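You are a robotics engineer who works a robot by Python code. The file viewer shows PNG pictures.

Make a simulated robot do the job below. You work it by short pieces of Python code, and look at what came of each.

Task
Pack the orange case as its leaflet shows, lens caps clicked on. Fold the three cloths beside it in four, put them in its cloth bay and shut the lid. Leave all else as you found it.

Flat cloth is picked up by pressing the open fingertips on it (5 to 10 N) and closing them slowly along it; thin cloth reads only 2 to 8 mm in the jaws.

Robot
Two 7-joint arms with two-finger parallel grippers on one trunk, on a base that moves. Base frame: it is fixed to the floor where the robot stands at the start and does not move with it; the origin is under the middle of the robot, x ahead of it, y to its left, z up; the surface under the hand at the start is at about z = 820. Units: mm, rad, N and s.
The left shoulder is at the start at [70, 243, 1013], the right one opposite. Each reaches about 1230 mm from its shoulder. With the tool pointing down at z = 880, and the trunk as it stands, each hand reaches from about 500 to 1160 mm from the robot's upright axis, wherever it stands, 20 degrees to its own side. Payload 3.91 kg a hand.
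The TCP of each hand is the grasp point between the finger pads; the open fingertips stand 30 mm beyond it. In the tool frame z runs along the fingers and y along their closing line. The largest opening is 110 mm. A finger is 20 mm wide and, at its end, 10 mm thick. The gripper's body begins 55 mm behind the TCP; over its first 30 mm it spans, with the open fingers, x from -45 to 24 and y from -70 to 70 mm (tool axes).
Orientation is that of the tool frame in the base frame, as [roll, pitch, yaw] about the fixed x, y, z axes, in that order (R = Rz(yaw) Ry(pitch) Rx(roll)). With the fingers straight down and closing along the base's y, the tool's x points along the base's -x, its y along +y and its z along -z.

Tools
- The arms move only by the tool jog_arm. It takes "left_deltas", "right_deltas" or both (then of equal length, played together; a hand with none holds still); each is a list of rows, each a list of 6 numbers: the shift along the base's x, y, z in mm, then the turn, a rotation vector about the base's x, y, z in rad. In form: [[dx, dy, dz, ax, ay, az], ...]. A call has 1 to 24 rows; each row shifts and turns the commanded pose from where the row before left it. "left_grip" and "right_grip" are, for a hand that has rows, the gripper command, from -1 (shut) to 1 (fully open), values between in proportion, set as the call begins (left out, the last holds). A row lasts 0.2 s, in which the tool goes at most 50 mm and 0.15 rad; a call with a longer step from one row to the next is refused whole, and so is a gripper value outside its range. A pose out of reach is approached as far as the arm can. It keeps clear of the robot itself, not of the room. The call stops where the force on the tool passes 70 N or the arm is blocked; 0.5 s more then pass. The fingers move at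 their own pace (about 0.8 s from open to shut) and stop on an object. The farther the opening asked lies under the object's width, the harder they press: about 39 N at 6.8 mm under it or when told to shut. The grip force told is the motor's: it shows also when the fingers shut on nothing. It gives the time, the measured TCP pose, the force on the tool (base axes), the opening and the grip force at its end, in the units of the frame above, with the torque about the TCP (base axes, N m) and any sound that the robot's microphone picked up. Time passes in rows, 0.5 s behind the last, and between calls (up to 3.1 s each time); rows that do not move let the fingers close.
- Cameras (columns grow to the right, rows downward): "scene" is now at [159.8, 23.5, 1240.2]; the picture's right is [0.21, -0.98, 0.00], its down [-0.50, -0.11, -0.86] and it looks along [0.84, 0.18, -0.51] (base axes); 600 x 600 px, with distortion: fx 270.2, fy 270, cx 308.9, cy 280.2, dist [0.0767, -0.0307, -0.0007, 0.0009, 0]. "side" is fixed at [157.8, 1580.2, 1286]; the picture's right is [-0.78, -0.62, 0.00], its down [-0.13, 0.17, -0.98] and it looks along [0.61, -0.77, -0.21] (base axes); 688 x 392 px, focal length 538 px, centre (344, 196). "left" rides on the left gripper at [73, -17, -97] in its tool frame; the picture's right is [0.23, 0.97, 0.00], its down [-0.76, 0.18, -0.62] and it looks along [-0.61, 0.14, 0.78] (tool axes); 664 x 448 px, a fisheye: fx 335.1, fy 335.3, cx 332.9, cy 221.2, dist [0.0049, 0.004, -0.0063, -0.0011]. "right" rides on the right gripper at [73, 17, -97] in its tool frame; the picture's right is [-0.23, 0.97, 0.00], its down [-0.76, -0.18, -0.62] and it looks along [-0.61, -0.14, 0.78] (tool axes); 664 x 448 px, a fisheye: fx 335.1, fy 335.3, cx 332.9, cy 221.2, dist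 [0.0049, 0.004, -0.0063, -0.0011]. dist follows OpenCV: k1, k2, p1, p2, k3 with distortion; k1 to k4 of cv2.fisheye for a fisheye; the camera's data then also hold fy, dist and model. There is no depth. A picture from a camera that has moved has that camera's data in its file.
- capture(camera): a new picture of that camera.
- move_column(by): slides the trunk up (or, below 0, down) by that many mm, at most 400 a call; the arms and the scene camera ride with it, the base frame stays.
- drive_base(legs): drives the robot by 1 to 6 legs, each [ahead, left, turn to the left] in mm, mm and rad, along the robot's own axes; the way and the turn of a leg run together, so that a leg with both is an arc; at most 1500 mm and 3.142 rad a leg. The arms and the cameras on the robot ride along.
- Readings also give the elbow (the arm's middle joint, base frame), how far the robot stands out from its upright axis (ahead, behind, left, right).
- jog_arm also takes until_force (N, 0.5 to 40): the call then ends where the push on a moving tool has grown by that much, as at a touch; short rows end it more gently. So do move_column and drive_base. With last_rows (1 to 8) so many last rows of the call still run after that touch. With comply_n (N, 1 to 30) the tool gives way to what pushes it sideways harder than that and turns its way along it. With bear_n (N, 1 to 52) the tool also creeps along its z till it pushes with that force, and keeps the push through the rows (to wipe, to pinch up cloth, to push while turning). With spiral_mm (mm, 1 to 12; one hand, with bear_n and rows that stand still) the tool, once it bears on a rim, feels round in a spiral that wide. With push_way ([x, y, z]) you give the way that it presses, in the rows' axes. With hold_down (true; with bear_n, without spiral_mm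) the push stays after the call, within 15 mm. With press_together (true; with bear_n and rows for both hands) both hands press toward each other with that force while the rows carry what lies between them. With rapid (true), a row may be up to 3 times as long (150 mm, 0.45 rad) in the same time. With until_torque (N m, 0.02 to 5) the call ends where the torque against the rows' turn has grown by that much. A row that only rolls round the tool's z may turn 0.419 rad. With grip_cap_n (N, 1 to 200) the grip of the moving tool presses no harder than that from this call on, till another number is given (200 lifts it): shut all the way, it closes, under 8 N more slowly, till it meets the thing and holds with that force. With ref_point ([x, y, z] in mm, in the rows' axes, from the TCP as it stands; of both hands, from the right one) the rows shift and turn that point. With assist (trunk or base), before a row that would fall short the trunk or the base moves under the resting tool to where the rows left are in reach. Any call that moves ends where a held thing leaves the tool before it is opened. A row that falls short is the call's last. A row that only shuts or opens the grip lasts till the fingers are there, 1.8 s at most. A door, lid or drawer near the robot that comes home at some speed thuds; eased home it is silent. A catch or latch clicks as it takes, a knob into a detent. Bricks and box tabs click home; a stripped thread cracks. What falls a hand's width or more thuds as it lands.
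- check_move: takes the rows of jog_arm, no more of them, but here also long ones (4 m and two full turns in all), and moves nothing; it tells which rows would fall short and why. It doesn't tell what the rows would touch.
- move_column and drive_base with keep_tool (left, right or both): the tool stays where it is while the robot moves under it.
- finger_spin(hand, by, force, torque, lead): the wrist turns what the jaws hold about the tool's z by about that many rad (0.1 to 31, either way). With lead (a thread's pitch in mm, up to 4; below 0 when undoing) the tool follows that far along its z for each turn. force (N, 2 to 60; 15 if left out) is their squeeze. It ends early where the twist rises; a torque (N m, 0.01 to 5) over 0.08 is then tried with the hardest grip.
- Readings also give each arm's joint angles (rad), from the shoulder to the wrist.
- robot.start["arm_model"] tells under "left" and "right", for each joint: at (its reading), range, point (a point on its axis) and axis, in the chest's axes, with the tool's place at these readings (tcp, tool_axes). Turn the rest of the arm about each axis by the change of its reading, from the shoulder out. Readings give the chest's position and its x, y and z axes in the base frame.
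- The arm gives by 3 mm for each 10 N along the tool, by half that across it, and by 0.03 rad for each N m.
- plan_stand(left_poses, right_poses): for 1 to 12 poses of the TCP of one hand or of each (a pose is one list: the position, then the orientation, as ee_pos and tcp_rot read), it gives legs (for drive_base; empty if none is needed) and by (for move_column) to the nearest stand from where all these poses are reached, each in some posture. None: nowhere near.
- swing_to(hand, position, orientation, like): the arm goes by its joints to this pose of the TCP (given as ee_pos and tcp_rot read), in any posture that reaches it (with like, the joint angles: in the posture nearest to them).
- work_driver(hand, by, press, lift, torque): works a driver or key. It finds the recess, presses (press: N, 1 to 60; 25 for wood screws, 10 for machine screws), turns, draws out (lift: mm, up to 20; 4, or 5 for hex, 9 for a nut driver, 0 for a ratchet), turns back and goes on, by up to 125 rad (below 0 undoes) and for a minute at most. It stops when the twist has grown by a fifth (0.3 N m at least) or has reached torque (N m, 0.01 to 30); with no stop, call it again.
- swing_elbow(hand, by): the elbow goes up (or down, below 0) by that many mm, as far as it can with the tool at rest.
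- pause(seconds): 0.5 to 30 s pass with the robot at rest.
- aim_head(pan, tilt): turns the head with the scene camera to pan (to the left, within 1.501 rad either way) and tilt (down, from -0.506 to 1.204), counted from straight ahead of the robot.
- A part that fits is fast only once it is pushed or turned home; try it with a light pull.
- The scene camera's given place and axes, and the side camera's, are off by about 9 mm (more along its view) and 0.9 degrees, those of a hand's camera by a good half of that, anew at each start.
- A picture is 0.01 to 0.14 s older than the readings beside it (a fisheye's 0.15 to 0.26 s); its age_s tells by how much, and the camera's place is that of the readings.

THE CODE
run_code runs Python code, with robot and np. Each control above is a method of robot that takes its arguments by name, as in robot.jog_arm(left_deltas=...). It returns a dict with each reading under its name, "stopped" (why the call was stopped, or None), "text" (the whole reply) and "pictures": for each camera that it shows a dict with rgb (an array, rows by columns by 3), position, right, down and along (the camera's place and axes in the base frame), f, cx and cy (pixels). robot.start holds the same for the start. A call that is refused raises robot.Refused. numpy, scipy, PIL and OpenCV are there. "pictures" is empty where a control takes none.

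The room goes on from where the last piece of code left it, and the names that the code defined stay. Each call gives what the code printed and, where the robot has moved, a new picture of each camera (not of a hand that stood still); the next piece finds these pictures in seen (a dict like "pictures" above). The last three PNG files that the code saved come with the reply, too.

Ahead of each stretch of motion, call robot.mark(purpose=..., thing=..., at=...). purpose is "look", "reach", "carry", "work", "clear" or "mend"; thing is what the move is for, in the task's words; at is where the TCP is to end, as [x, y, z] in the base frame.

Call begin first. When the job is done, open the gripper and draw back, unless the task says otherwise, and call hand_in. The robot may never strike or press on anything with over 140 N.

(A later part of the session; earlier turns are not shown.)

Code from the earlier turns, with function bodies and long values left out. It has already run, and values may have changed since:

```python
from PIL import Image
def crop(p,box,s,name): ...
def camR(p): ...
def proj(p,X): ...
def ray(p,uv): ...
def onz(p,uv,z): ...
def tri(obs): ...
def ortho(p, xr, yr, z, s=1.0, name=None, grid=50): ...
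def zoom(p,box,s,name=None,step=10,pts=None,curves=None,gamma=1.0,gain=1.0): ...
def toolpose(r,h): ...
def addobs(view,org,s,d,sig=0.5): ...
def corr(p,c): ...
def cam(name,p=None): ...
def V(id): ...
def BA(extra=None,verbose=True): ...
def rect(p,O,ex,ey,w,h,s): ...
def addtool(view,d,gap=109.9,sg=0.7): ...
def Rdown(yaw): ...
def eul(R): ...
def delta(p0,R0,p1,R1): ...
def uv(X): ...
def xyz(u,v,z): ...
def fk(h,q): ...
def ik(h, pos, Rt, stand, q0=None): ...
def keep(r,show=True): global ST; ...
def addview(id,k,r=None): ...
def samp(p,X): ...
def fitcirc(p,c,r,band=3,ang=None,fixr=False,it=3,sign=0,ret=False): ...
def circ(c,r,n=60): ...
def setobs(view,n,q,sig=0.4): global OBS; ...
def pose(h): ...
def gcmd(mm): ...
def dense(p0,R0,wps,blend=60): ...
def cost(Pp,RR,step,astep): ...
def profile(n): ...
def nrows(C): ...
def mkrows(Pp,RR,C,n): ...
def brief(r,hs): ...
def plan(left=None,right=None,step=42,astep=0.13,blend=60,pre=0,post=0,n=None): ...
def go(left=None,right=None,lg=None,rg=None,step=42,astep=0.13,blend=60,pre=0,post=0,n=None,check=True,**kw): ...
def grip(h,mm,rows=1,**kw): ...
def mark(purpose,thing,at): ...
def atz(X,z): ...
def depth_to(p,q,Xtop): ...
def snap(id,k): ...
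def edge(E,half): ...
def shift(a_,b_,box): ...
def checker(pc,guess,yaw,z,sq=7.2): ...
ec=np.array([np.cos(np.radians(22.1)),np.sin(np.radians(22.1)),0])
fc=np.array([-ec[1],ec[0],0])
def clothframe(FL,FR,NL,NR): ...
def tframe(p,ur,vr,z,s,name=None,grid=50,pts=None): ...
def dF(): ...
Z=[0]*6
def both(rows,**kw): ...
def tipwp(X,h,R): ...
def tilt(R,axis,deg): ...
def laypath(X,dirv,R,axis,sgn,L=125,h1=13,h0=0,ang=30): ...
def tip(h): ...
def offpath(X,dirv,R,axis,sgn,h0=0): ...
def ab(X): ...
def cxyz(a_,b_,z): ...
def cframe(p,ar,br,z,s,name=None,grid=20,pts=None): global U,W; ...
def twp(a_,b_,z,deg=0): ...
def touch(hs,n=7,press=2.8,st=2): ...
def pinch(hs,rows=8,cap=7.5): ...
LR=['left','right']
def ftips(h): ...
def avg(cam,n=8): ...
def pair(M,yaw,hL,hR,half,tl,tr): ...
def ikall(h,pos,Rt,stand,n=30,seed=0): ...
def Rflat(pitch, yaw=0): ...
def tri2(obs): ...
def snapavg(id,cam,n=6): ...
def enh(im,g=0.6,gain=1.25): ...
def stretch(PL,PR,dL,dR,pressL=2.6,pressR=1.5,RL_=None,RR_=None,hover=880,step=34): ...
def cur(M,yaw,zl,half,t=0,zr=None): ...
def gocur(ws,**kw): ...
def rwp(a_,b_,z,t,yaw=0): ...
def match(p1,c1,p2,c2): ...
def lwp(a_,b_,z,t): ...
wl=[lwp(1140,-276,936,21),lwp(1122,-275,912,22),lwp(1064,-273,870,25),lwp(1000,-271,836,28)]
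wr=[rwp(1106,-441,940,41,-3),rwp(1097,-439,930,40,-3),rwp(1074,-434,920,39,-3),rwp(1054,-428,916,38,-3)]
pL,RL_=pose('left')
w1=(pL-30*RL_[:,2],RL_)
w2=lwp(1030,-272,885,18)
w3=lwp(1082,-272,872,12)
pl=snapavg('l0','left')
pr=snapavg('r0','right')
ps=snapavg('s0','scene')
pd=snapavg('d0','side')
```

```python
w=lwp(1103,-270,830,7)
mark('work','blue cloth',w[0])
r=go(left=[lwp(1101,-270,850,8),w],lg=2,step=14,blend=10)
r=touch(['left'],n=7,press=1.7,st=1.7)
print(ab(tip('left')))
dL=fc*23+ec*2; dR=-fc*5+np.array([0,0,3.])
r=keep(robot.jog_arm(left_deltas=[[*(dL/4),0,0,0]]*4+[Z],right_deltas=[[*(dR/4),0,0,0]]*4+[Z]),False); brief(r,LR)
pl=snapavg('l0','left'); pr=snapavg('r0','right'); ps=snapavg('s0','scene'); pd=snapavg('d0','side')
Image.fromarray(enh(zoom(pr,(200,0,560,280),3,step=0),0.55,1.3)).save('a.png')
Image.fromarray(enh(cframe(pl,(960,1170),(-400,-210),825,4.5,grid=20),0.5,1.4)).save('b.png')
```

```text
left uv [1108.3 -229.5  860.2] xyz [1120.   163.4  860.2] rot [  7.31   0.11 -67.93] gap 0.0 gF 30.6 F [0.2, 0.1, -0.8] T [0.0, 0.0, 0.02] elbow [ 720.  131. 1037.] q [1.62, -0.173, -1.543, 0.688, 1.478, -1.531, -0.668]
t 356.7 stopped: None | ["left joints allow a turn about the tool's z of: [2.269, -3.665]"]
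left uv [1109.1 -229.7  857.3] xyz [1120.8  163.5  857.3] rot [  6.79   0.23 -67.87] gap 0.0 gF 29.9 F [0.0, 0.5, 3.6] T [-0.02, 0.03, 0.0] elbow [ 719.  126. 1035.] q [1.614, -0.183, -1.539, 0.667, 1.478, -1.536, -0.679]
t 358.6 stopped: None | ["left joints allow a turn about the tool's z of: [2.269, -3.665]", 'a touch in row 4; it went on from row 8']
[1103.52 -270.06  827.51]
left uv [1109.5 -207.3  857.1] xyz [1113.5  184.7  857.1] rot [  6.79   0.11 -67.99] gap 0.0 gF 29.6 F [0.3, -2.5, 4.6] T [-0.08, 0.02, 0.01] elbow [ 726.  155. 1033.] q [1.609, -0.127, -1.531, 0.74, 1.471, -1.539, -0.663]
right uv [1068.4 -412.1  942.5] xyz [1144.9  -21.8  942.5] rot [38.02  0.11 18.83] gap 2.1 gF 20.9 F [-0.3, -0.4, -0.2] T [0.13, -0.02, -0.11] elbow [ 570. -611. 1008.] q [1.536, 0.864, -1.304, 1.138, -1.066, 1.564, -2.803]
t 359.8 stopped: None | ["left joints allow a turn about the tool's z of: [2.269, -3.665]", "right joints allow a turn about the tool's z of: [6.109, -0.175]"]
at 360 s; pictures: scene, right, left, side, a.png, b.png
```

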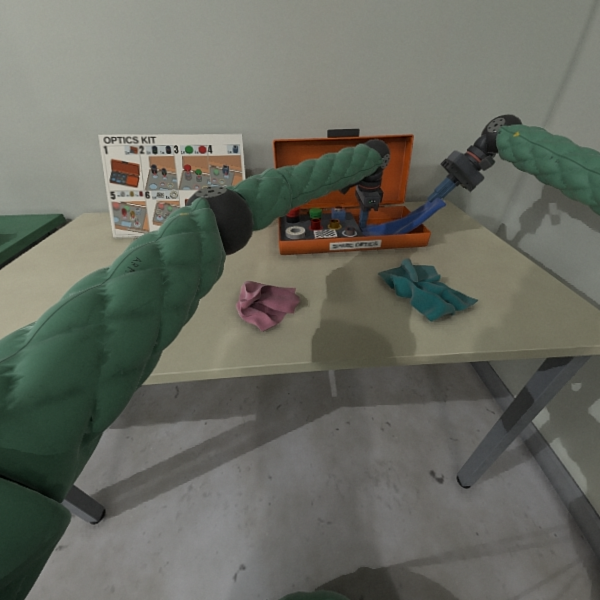

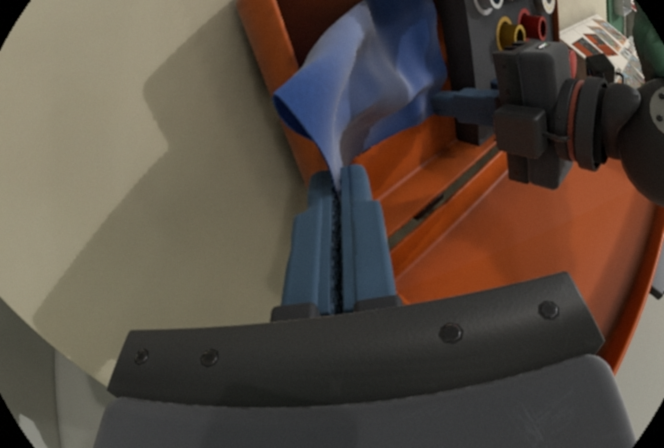

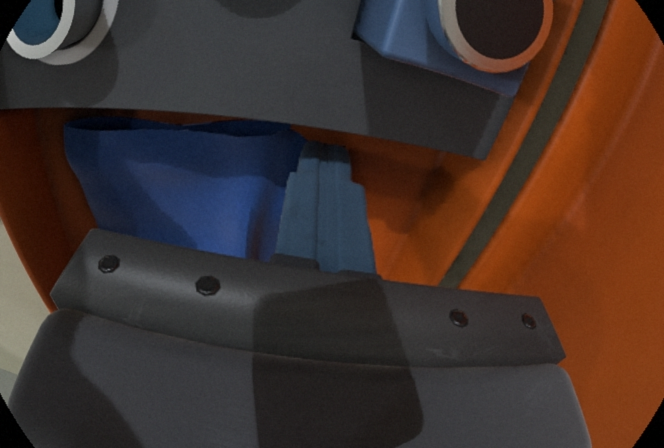

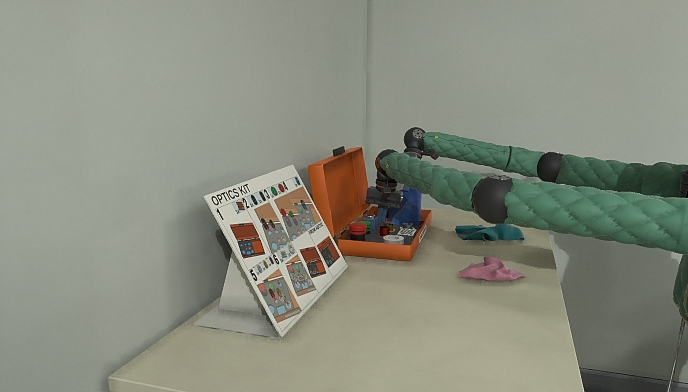

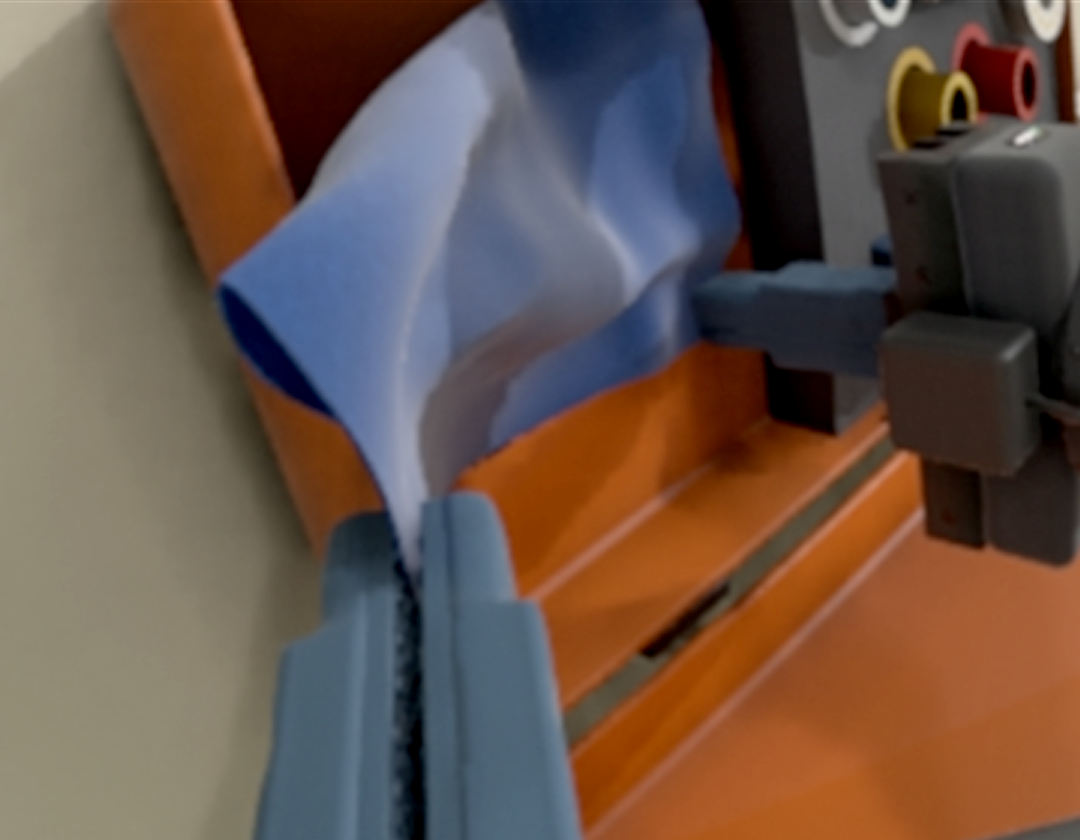

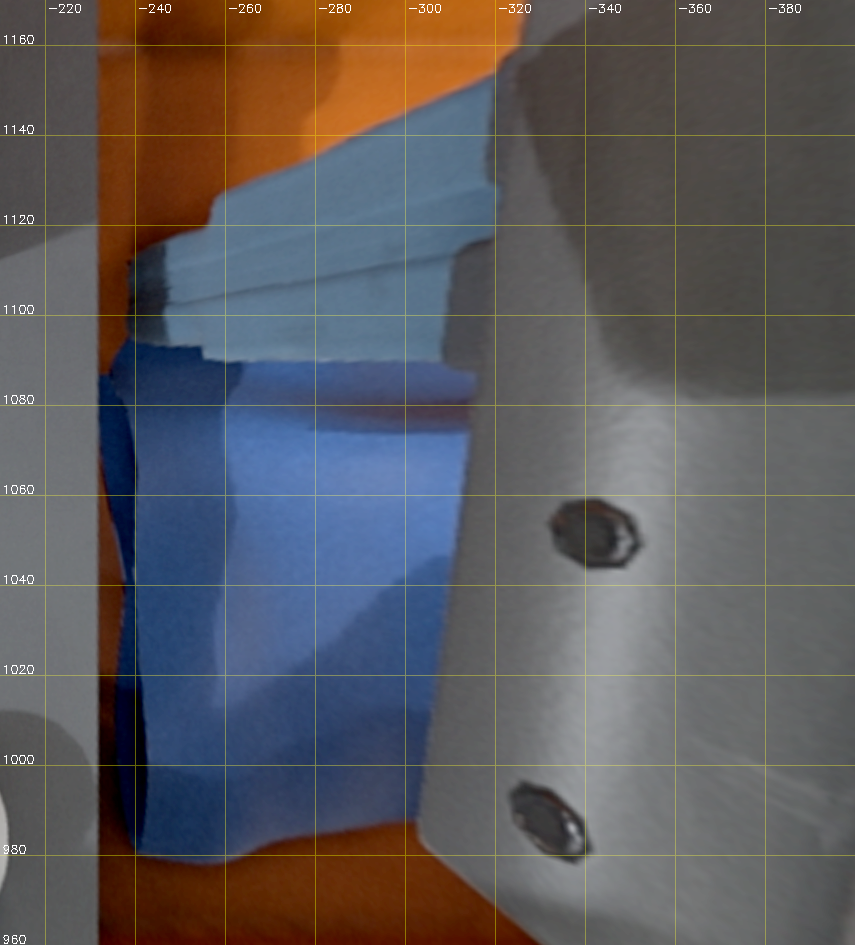

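```python
wl=[lwp(1103,-250,850,8),lwp(1085,-240,930,10),lwp(1000,-120,985,8),lwp(880,20,985,0)]
wr=[rwp(1053,-432,920,38,-3),rwp(1052,-428,921,36,-3),rwp(1048,-402,928,24,-2),rwp(1044,-362,932,6,0)]
mark('clear','blue cloth',wl[-1][0])
r=go(left=wl,step=40,blend=40)
mark('work','blue cloth',wr[-1][0])
r=go(right=wr[2:],step=14,astep=0.09,blend=25,post=1)
pl=snapavg('l0','left'); pr=snapavg('r0','right'); ps=snapavg('s0','scene'); pd=snapavg('d0','side')
Image.fromarray(enh(zoom(pr,(150,0,560,280),2.6,step=0),0.55,1.3)).save('a.png')
Image.fromarray(enh(np.vstack([zoom(ps,(340,170,470,250),7,step=0),zoom(pd,(330,160,460,245),7,step=0)]),0.55,1.3)).save('c.png')
```

```text
left uv [ 878.6   53.5 1014. ] xyz [ 807.3  350.8 1014. ] rot [  0.32   0.11 -67.47] gap 0.0 gF 30.4 F [0.4, 0.1, 0.2] T [-0.02, 0.03, 0.0] elbow [ 675.  504. 1092.] q [1.726, 0.531, -1.391, 1.738, 1.735, -1.796, -0.286]
t 363.3 stopped: None | ["left joints allow a turn about the tool's z of: [2.618, -3.316]"]
right uv [1057.  -326.4  961.8] xyz [1104.9   54.8  961.8] rot [ 5.82  0.   22.09] gap 2.1 gF 20.1 F [0.0, -0.5, 0.0] T [0.13, 0.0, -0.06] elbow [ 607. -568. 1067.] q [1.7, 0.756, -1.489, 1.3, -1.443, 1.7, -2.616]
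t 365.6 stopped: None | ["right joints allow a turn about the tool's z of: [5.585, -0.349]"]
at 366 s; pictures: scene, right, left, side, a.png, c.png
```

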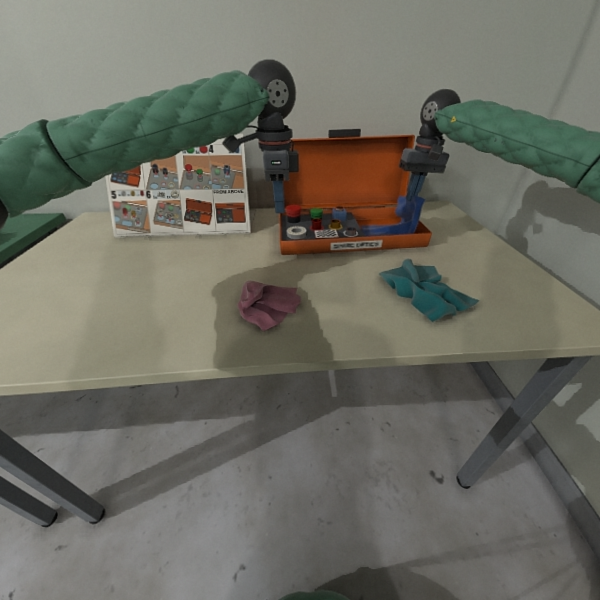

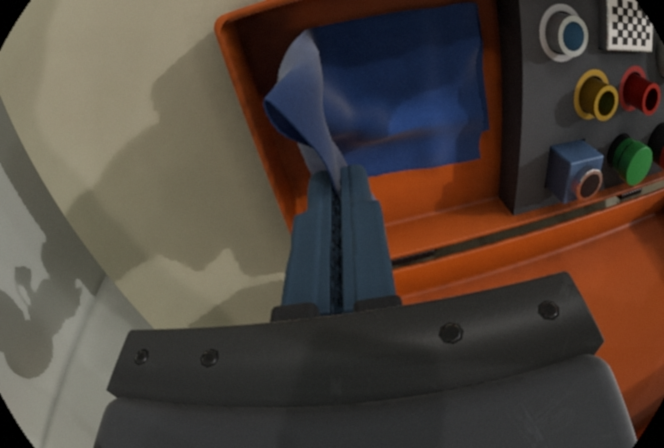

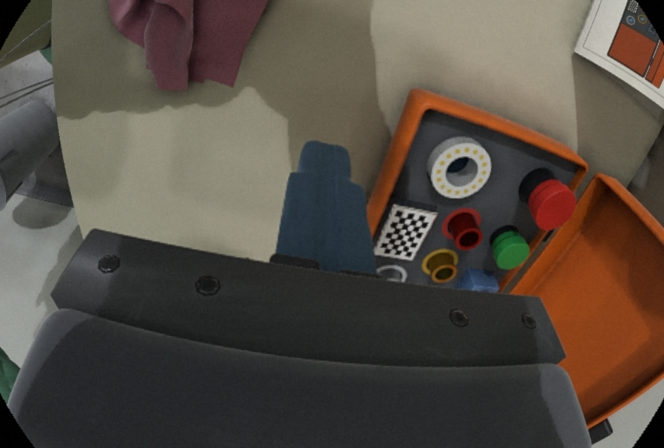

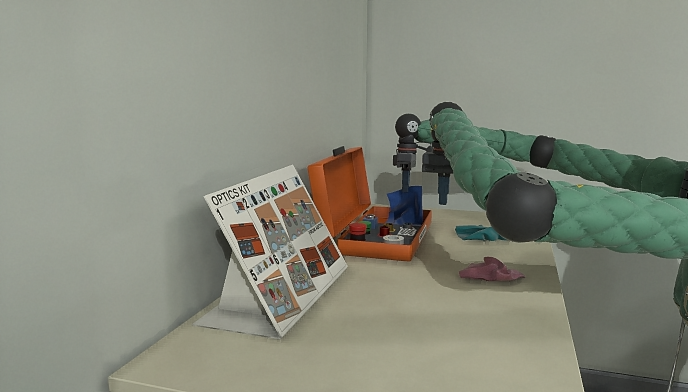

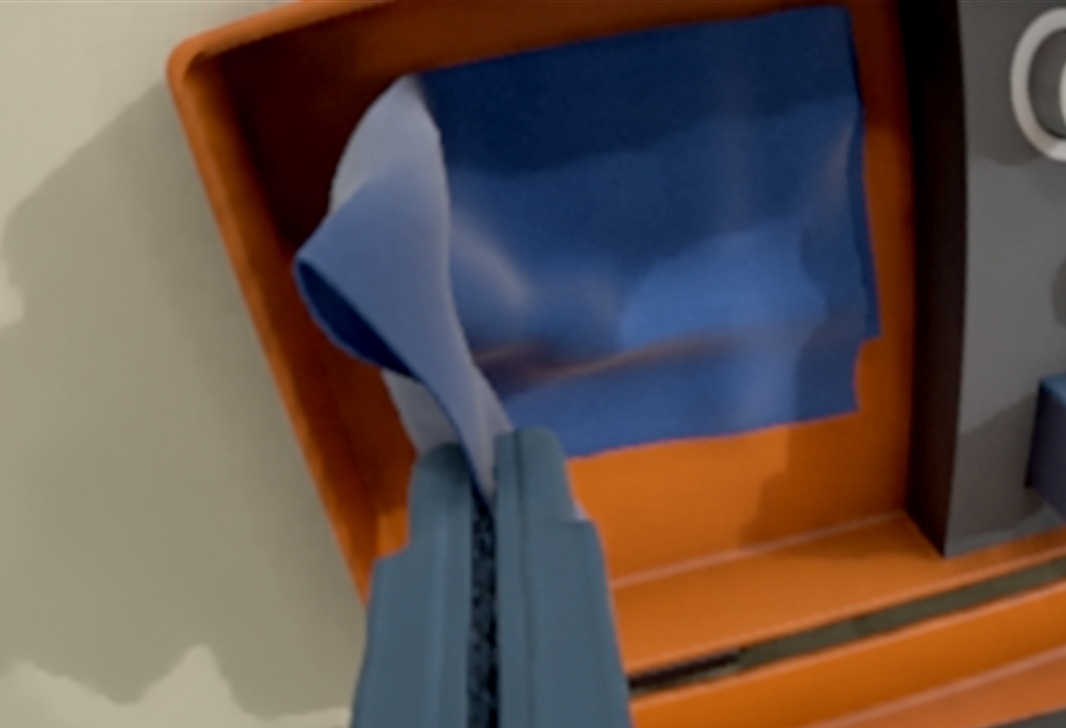

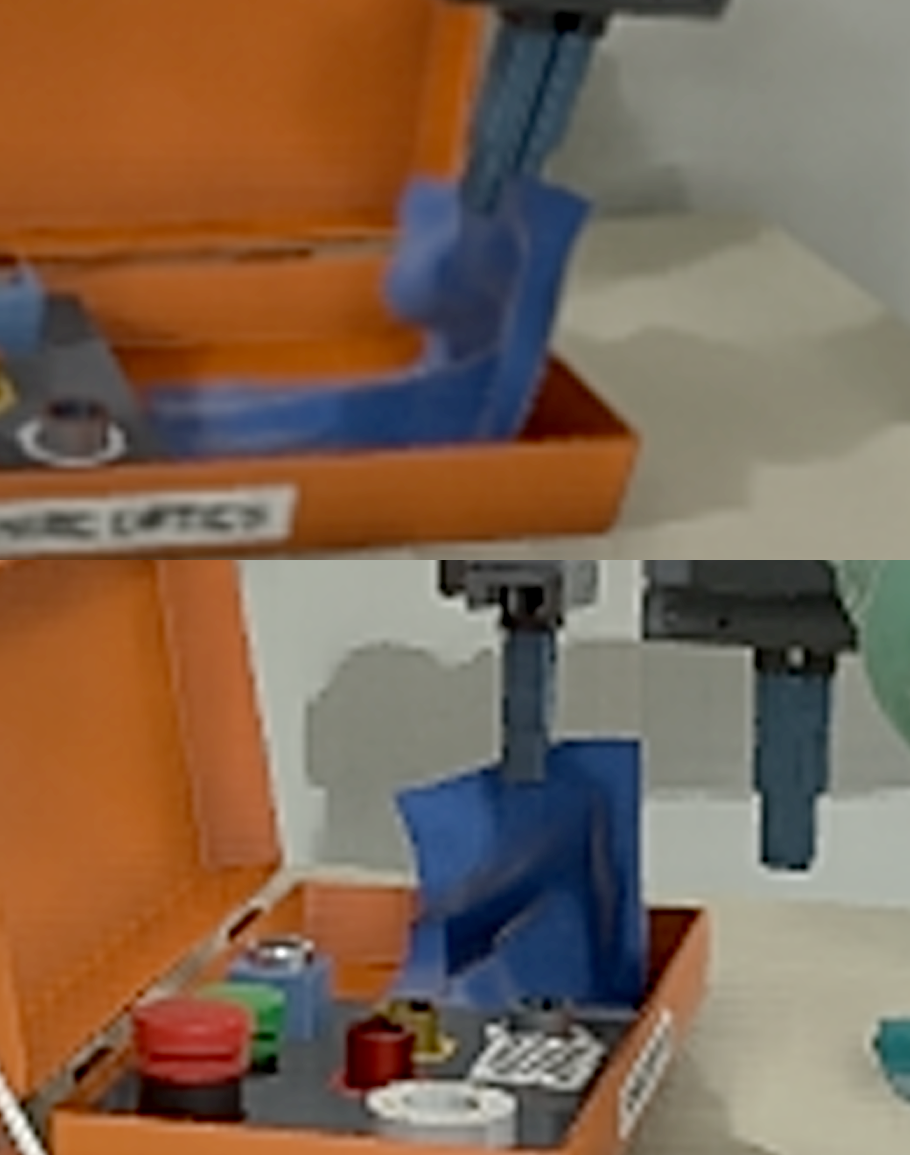

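```python
ps=snapavg('n1s','scene'); pr=snapavg('n1r','right'); pl=snapavg('n1l','left')
zoom(ps,(150,80,600,420),2.4,'a.png',step=20)
Image.fromarray(pr['rgb']).resize((1328,896),Image.BICUBIC).save('b.png')
Image.fromarray(pl['rgb']).resize((1328,896),Image.BICUBIC).save('c.png')
```

```text
at 366 s; pictures: a.png, b.png, c.png
```

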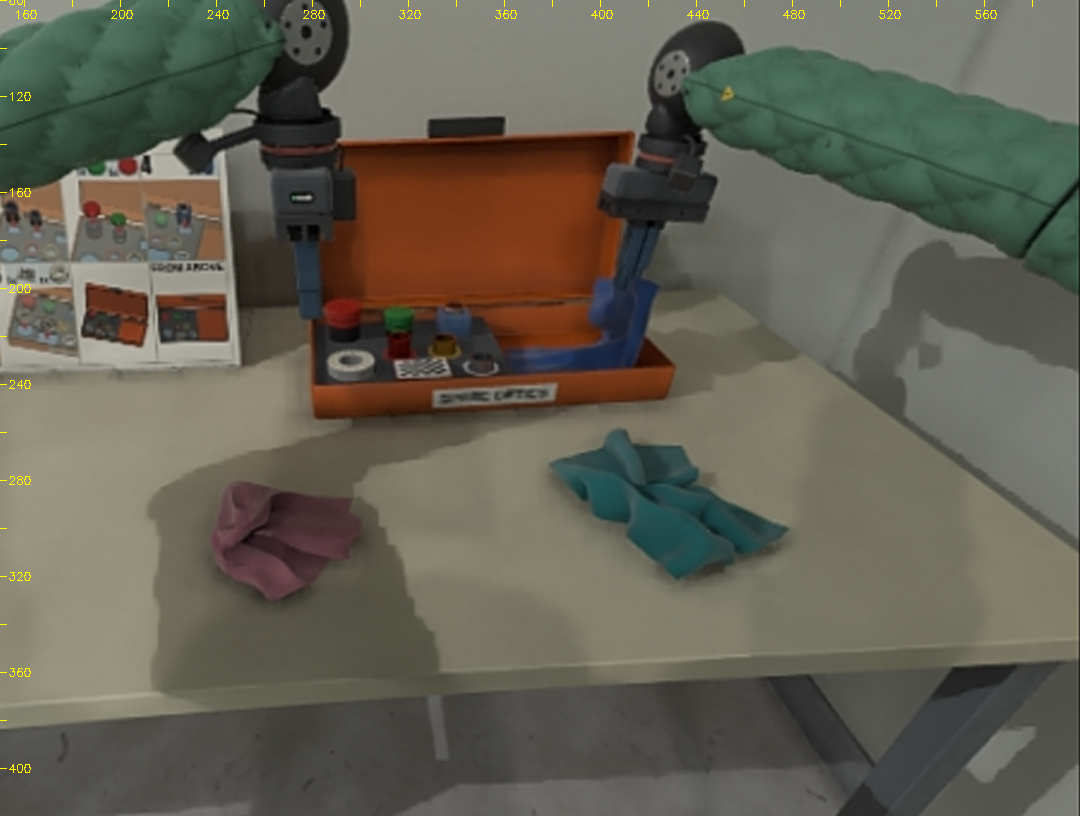

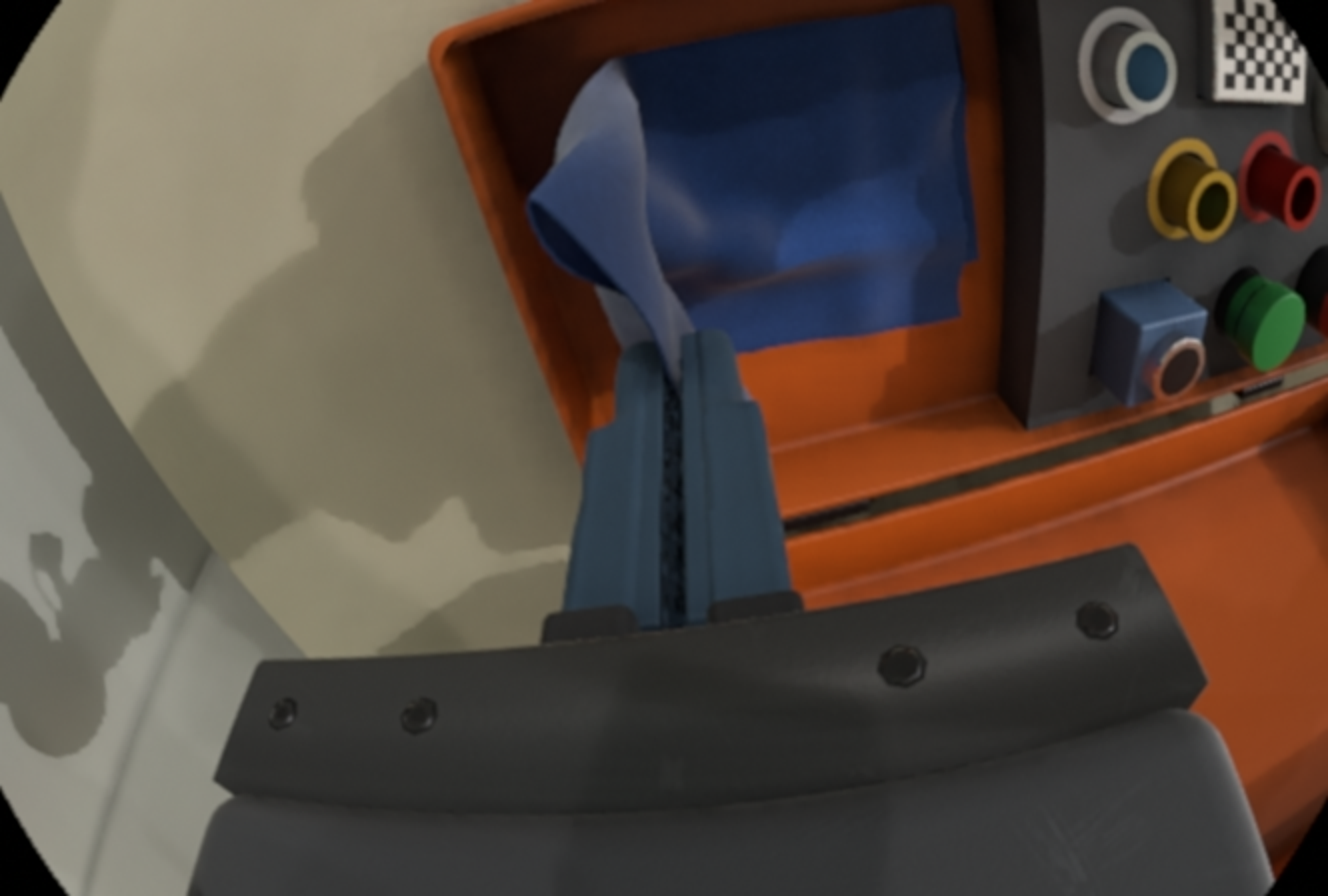

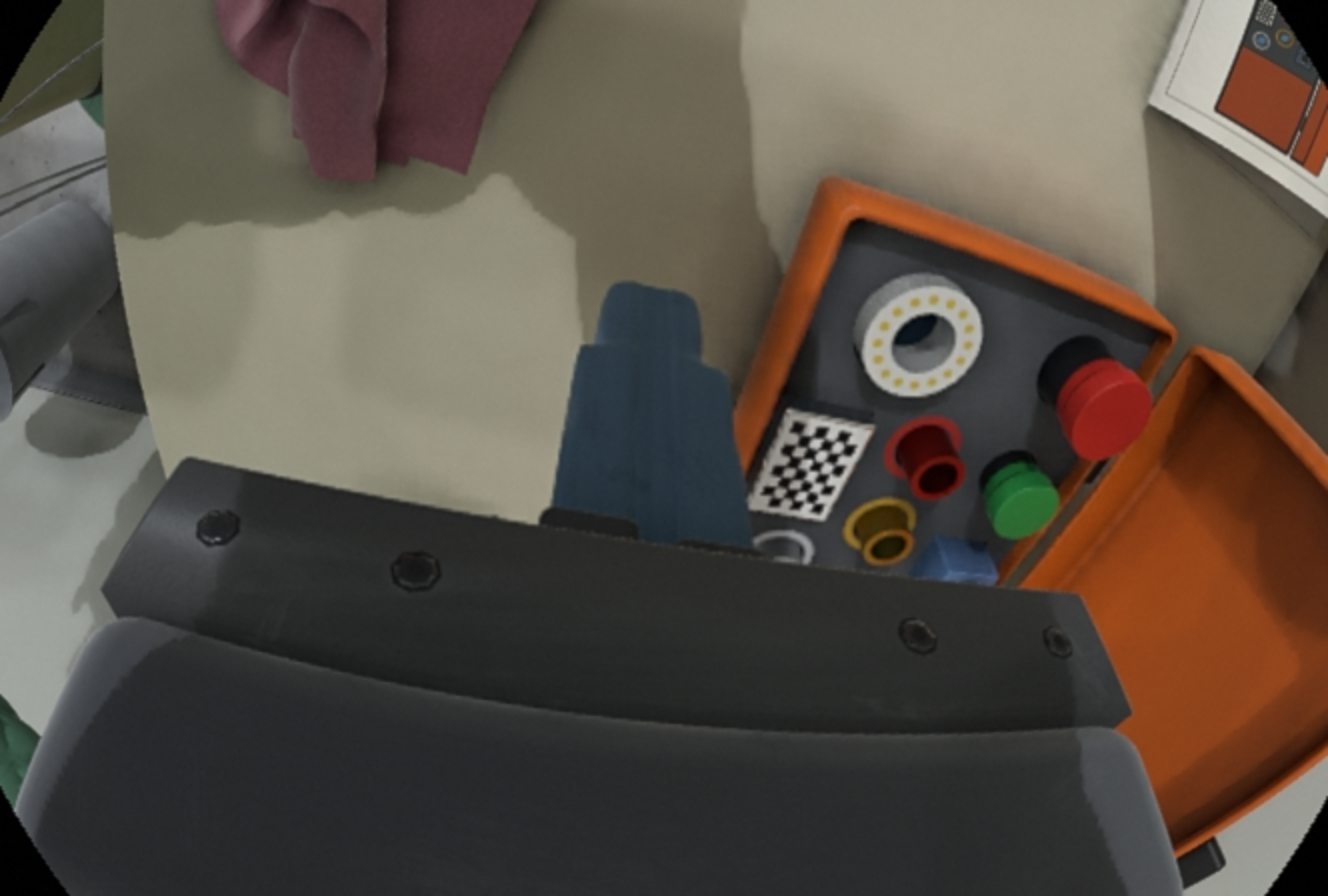

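```python
wp=[rwp(1040,-312,921,-10),rwp(1038,-276,890,-18),rwp(1037,-259,856,-20)]
mark('work','blue cloth',wp[-1][0])
r=go(right=wp,step=24,blend=40)
ps=snapavg('n2s','scene'); pr=snapavg('n2r','right')
zoom(ps,(300,160,460,270),7,'a.png',step=10)
Image.fromarray(pr['rgb']).resize((1328,896),Image.BICUBIC).save('b.png')
```

```text
right uv [1045.3 -210.3  884.6] xyz [1054.2  159.9  884.6] rot [-19.69   0.23  22.09] gap 2.1 gF 20.0 F [-0.2, -0.1, -0.5] T [0.05, -0.01, -0.05] elbow [ 663. -485. 1077.] q [1.719, 0.571, -1.686, 1.4, -1.696, 1.792, -2.386]
t 368.3 stopped: None | ["right joints allow a turn about the tool's z of: [5.411, -0.524]"]
at 368 s; pictures: scene, right, side, a.png, b.png
```

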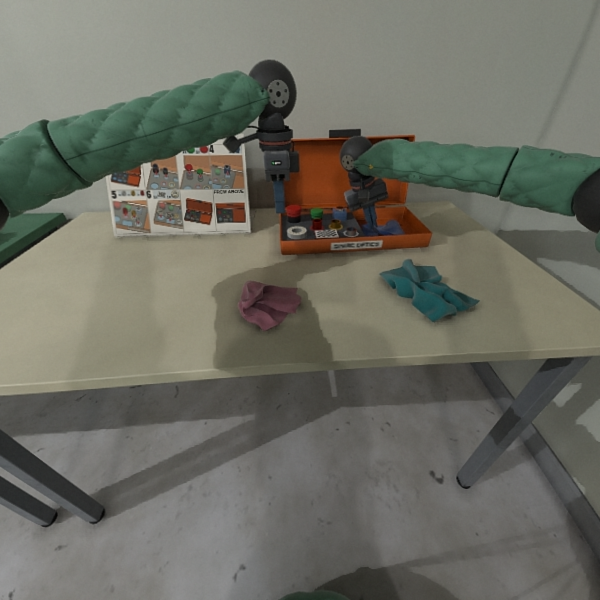

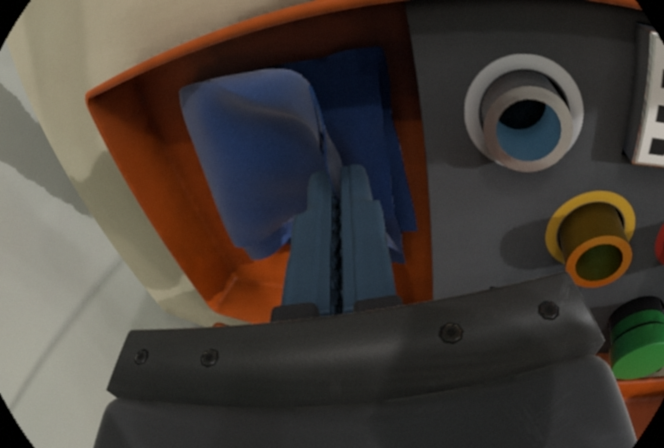

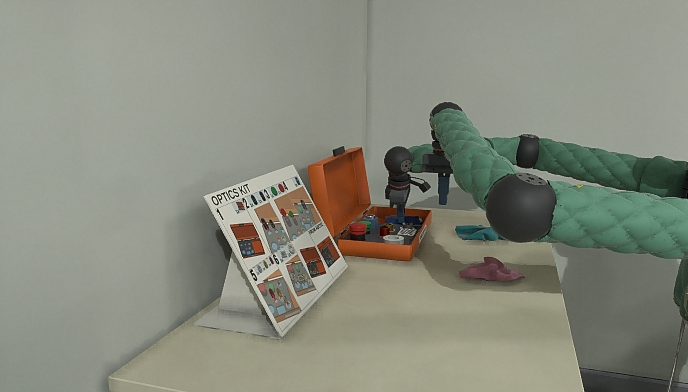

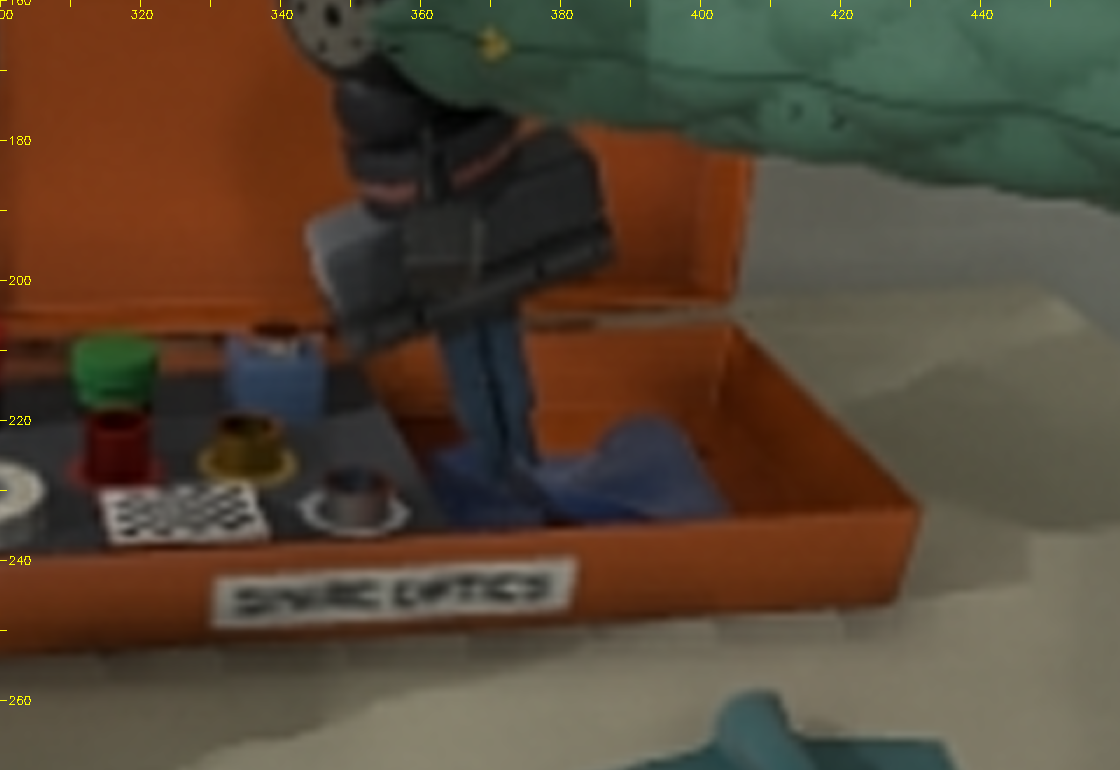

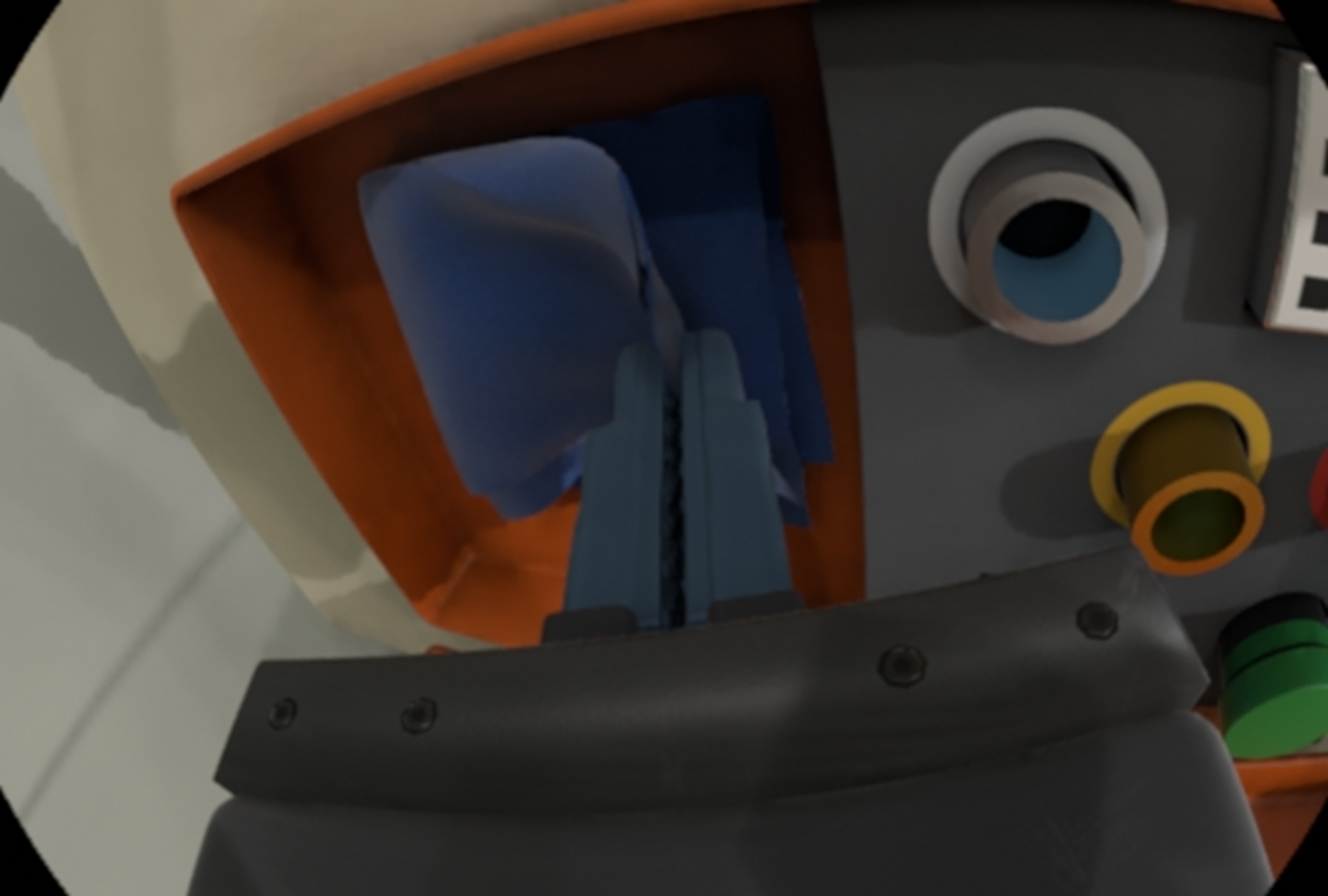

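```python
pr=snapavg('n2r','right',10)
zoom(enh(pr['rgb']),(160,30,440,280),4.4,'a.png',step=10)
pl=snapavg('n2l','left',6)
im=cframe(pr,(950,1170),(-410,-200),832,4.5,None,grid=20); Image.fromarray(enh(im)).save('b.png')
zoom(enh(ps['rgb']),(350,205,420,245),16,'c.png',step=5)
print(ab(pr['position']))
```

```text
[ 958.68 -202.53  968.09]
at 368 s; pictures: a.png, b.png, c.png
```

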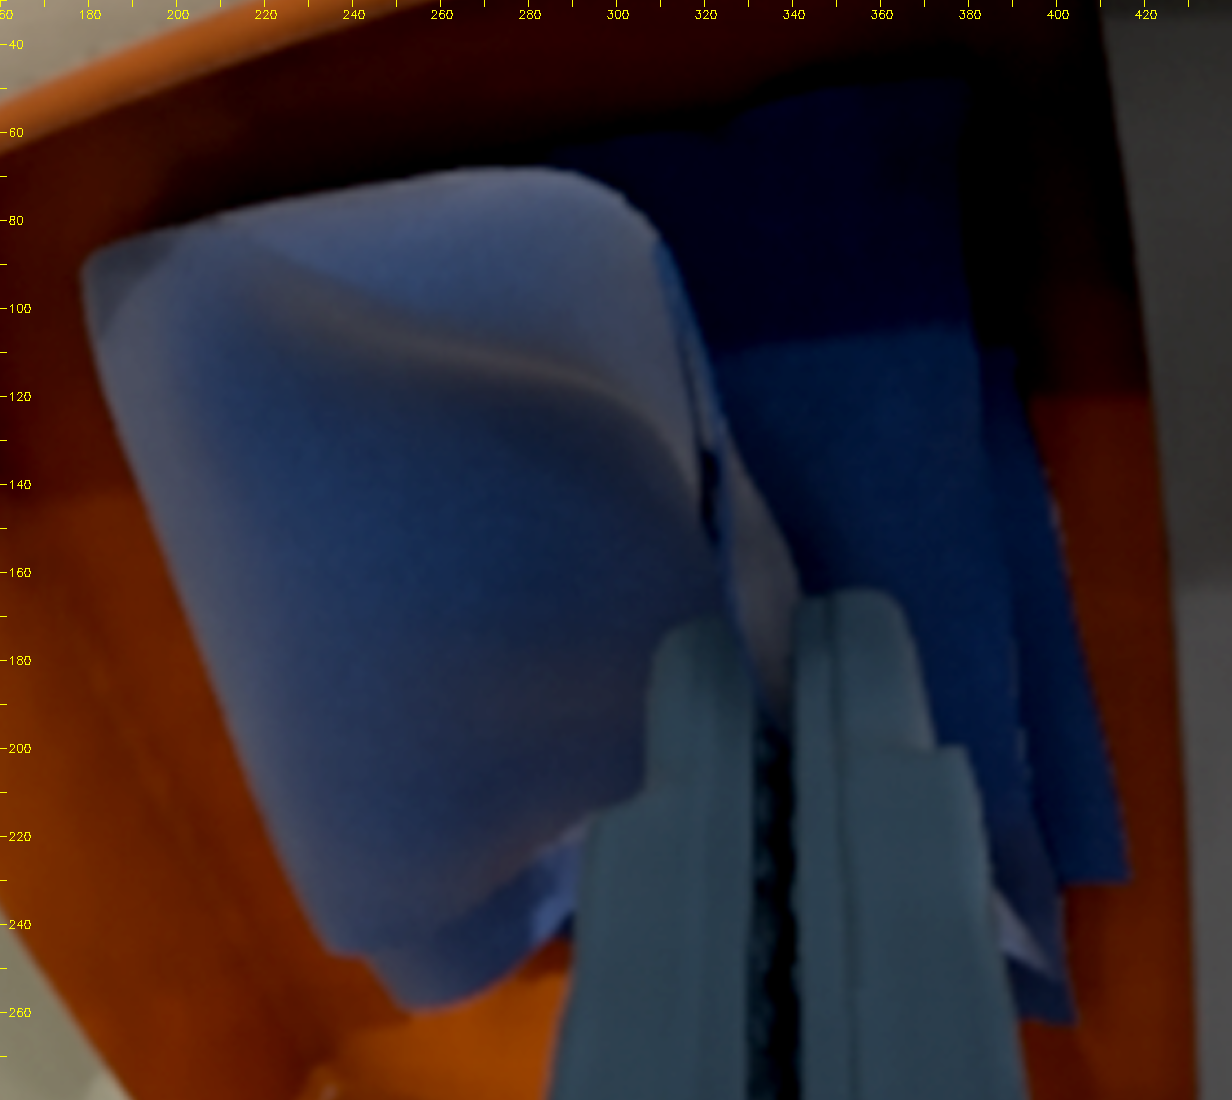

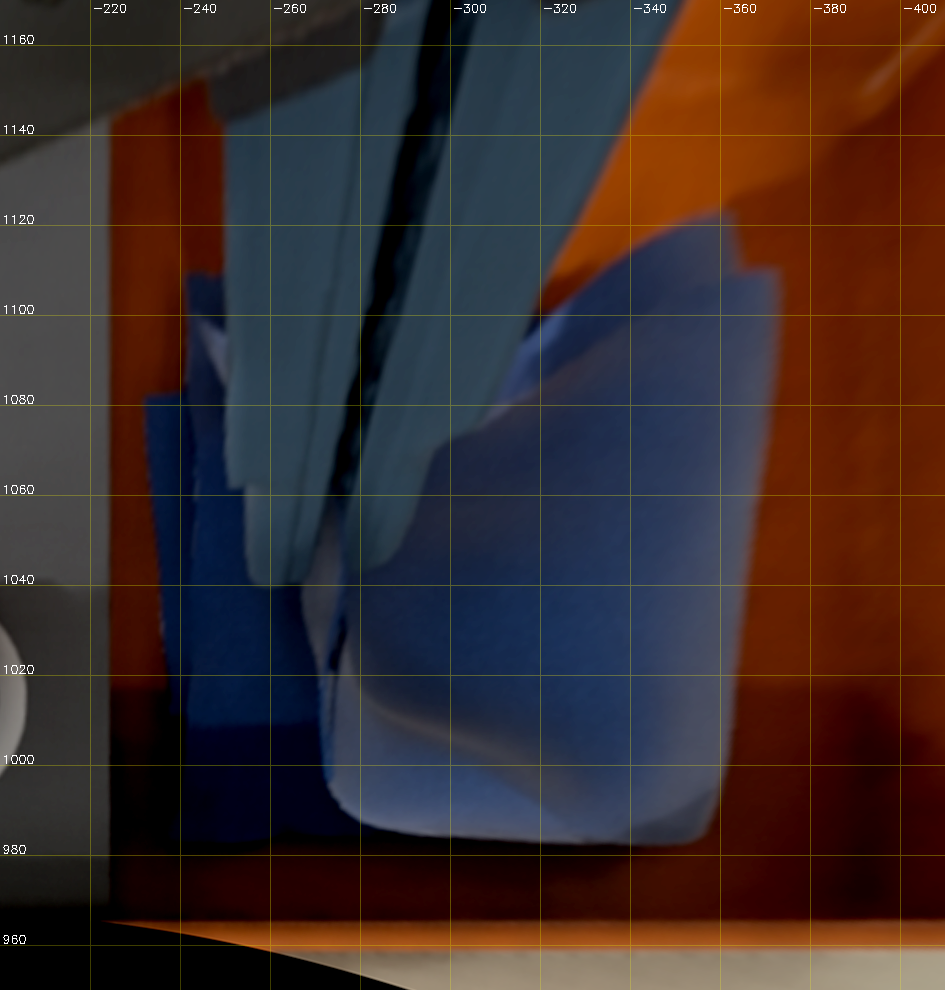

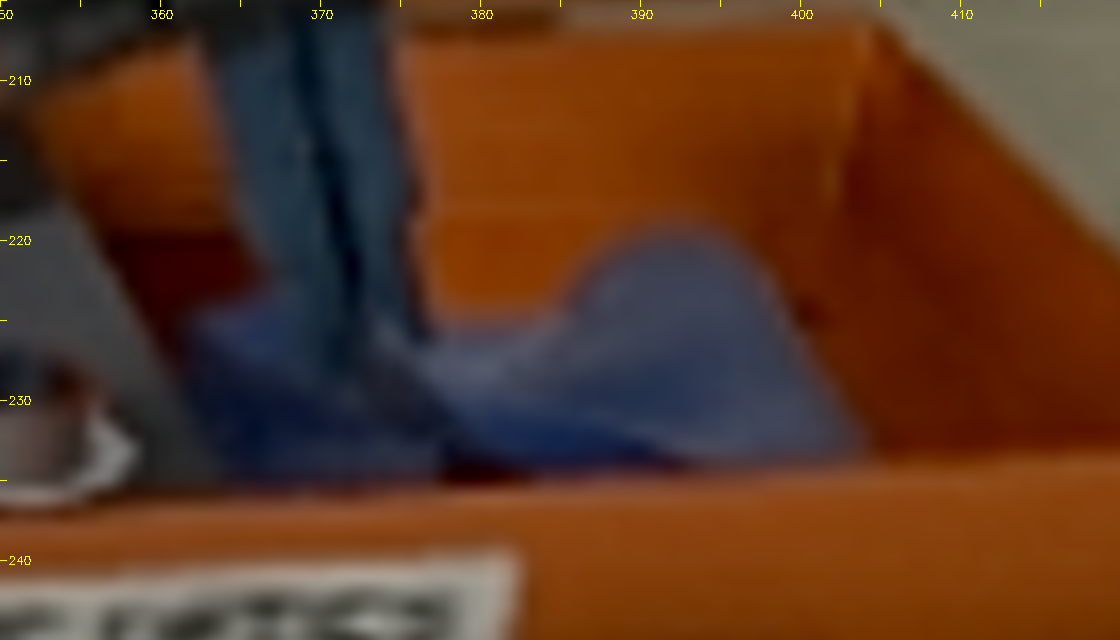

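```python
wp=[rwp(1037,-253,848,-20),rwp(1037,-252,840,-20)]
mark('work','blue cloth',wp[-1][0])
r=go(right=wp,step=10,blend=10)
pr=snapavg('n3r','right',8); ps=snapavg('n3s','scene')
zoom(enh(pr['rgb'],0.55,1.2),(130,20,460,300),3.8,'a.png',step=10)
zoom(enh(ps['rgb']),(350,205,420,245),16,'c.png',step=5)
```

```text
right uv [1045.  -204.2  868.5] xyz [1051.8  165.5  868.5] rot [-20.2   -0.29  22.09] gap 2.1 gF 19.7 F [0.2, -0.5, 0.6] T [0.05, -0.02, -0.04] elbow [ 665. -482. 1070.] q [1.705, 0.564, -1.695, 1.407, -1.712, 1.778, -2.368]
t 369.1 stopped: None | ["right joints allow a turn about the tool's z of: [5.411, -0.524]"]
at 369 s; pictures: scene, right, side, a.png, c.png
```

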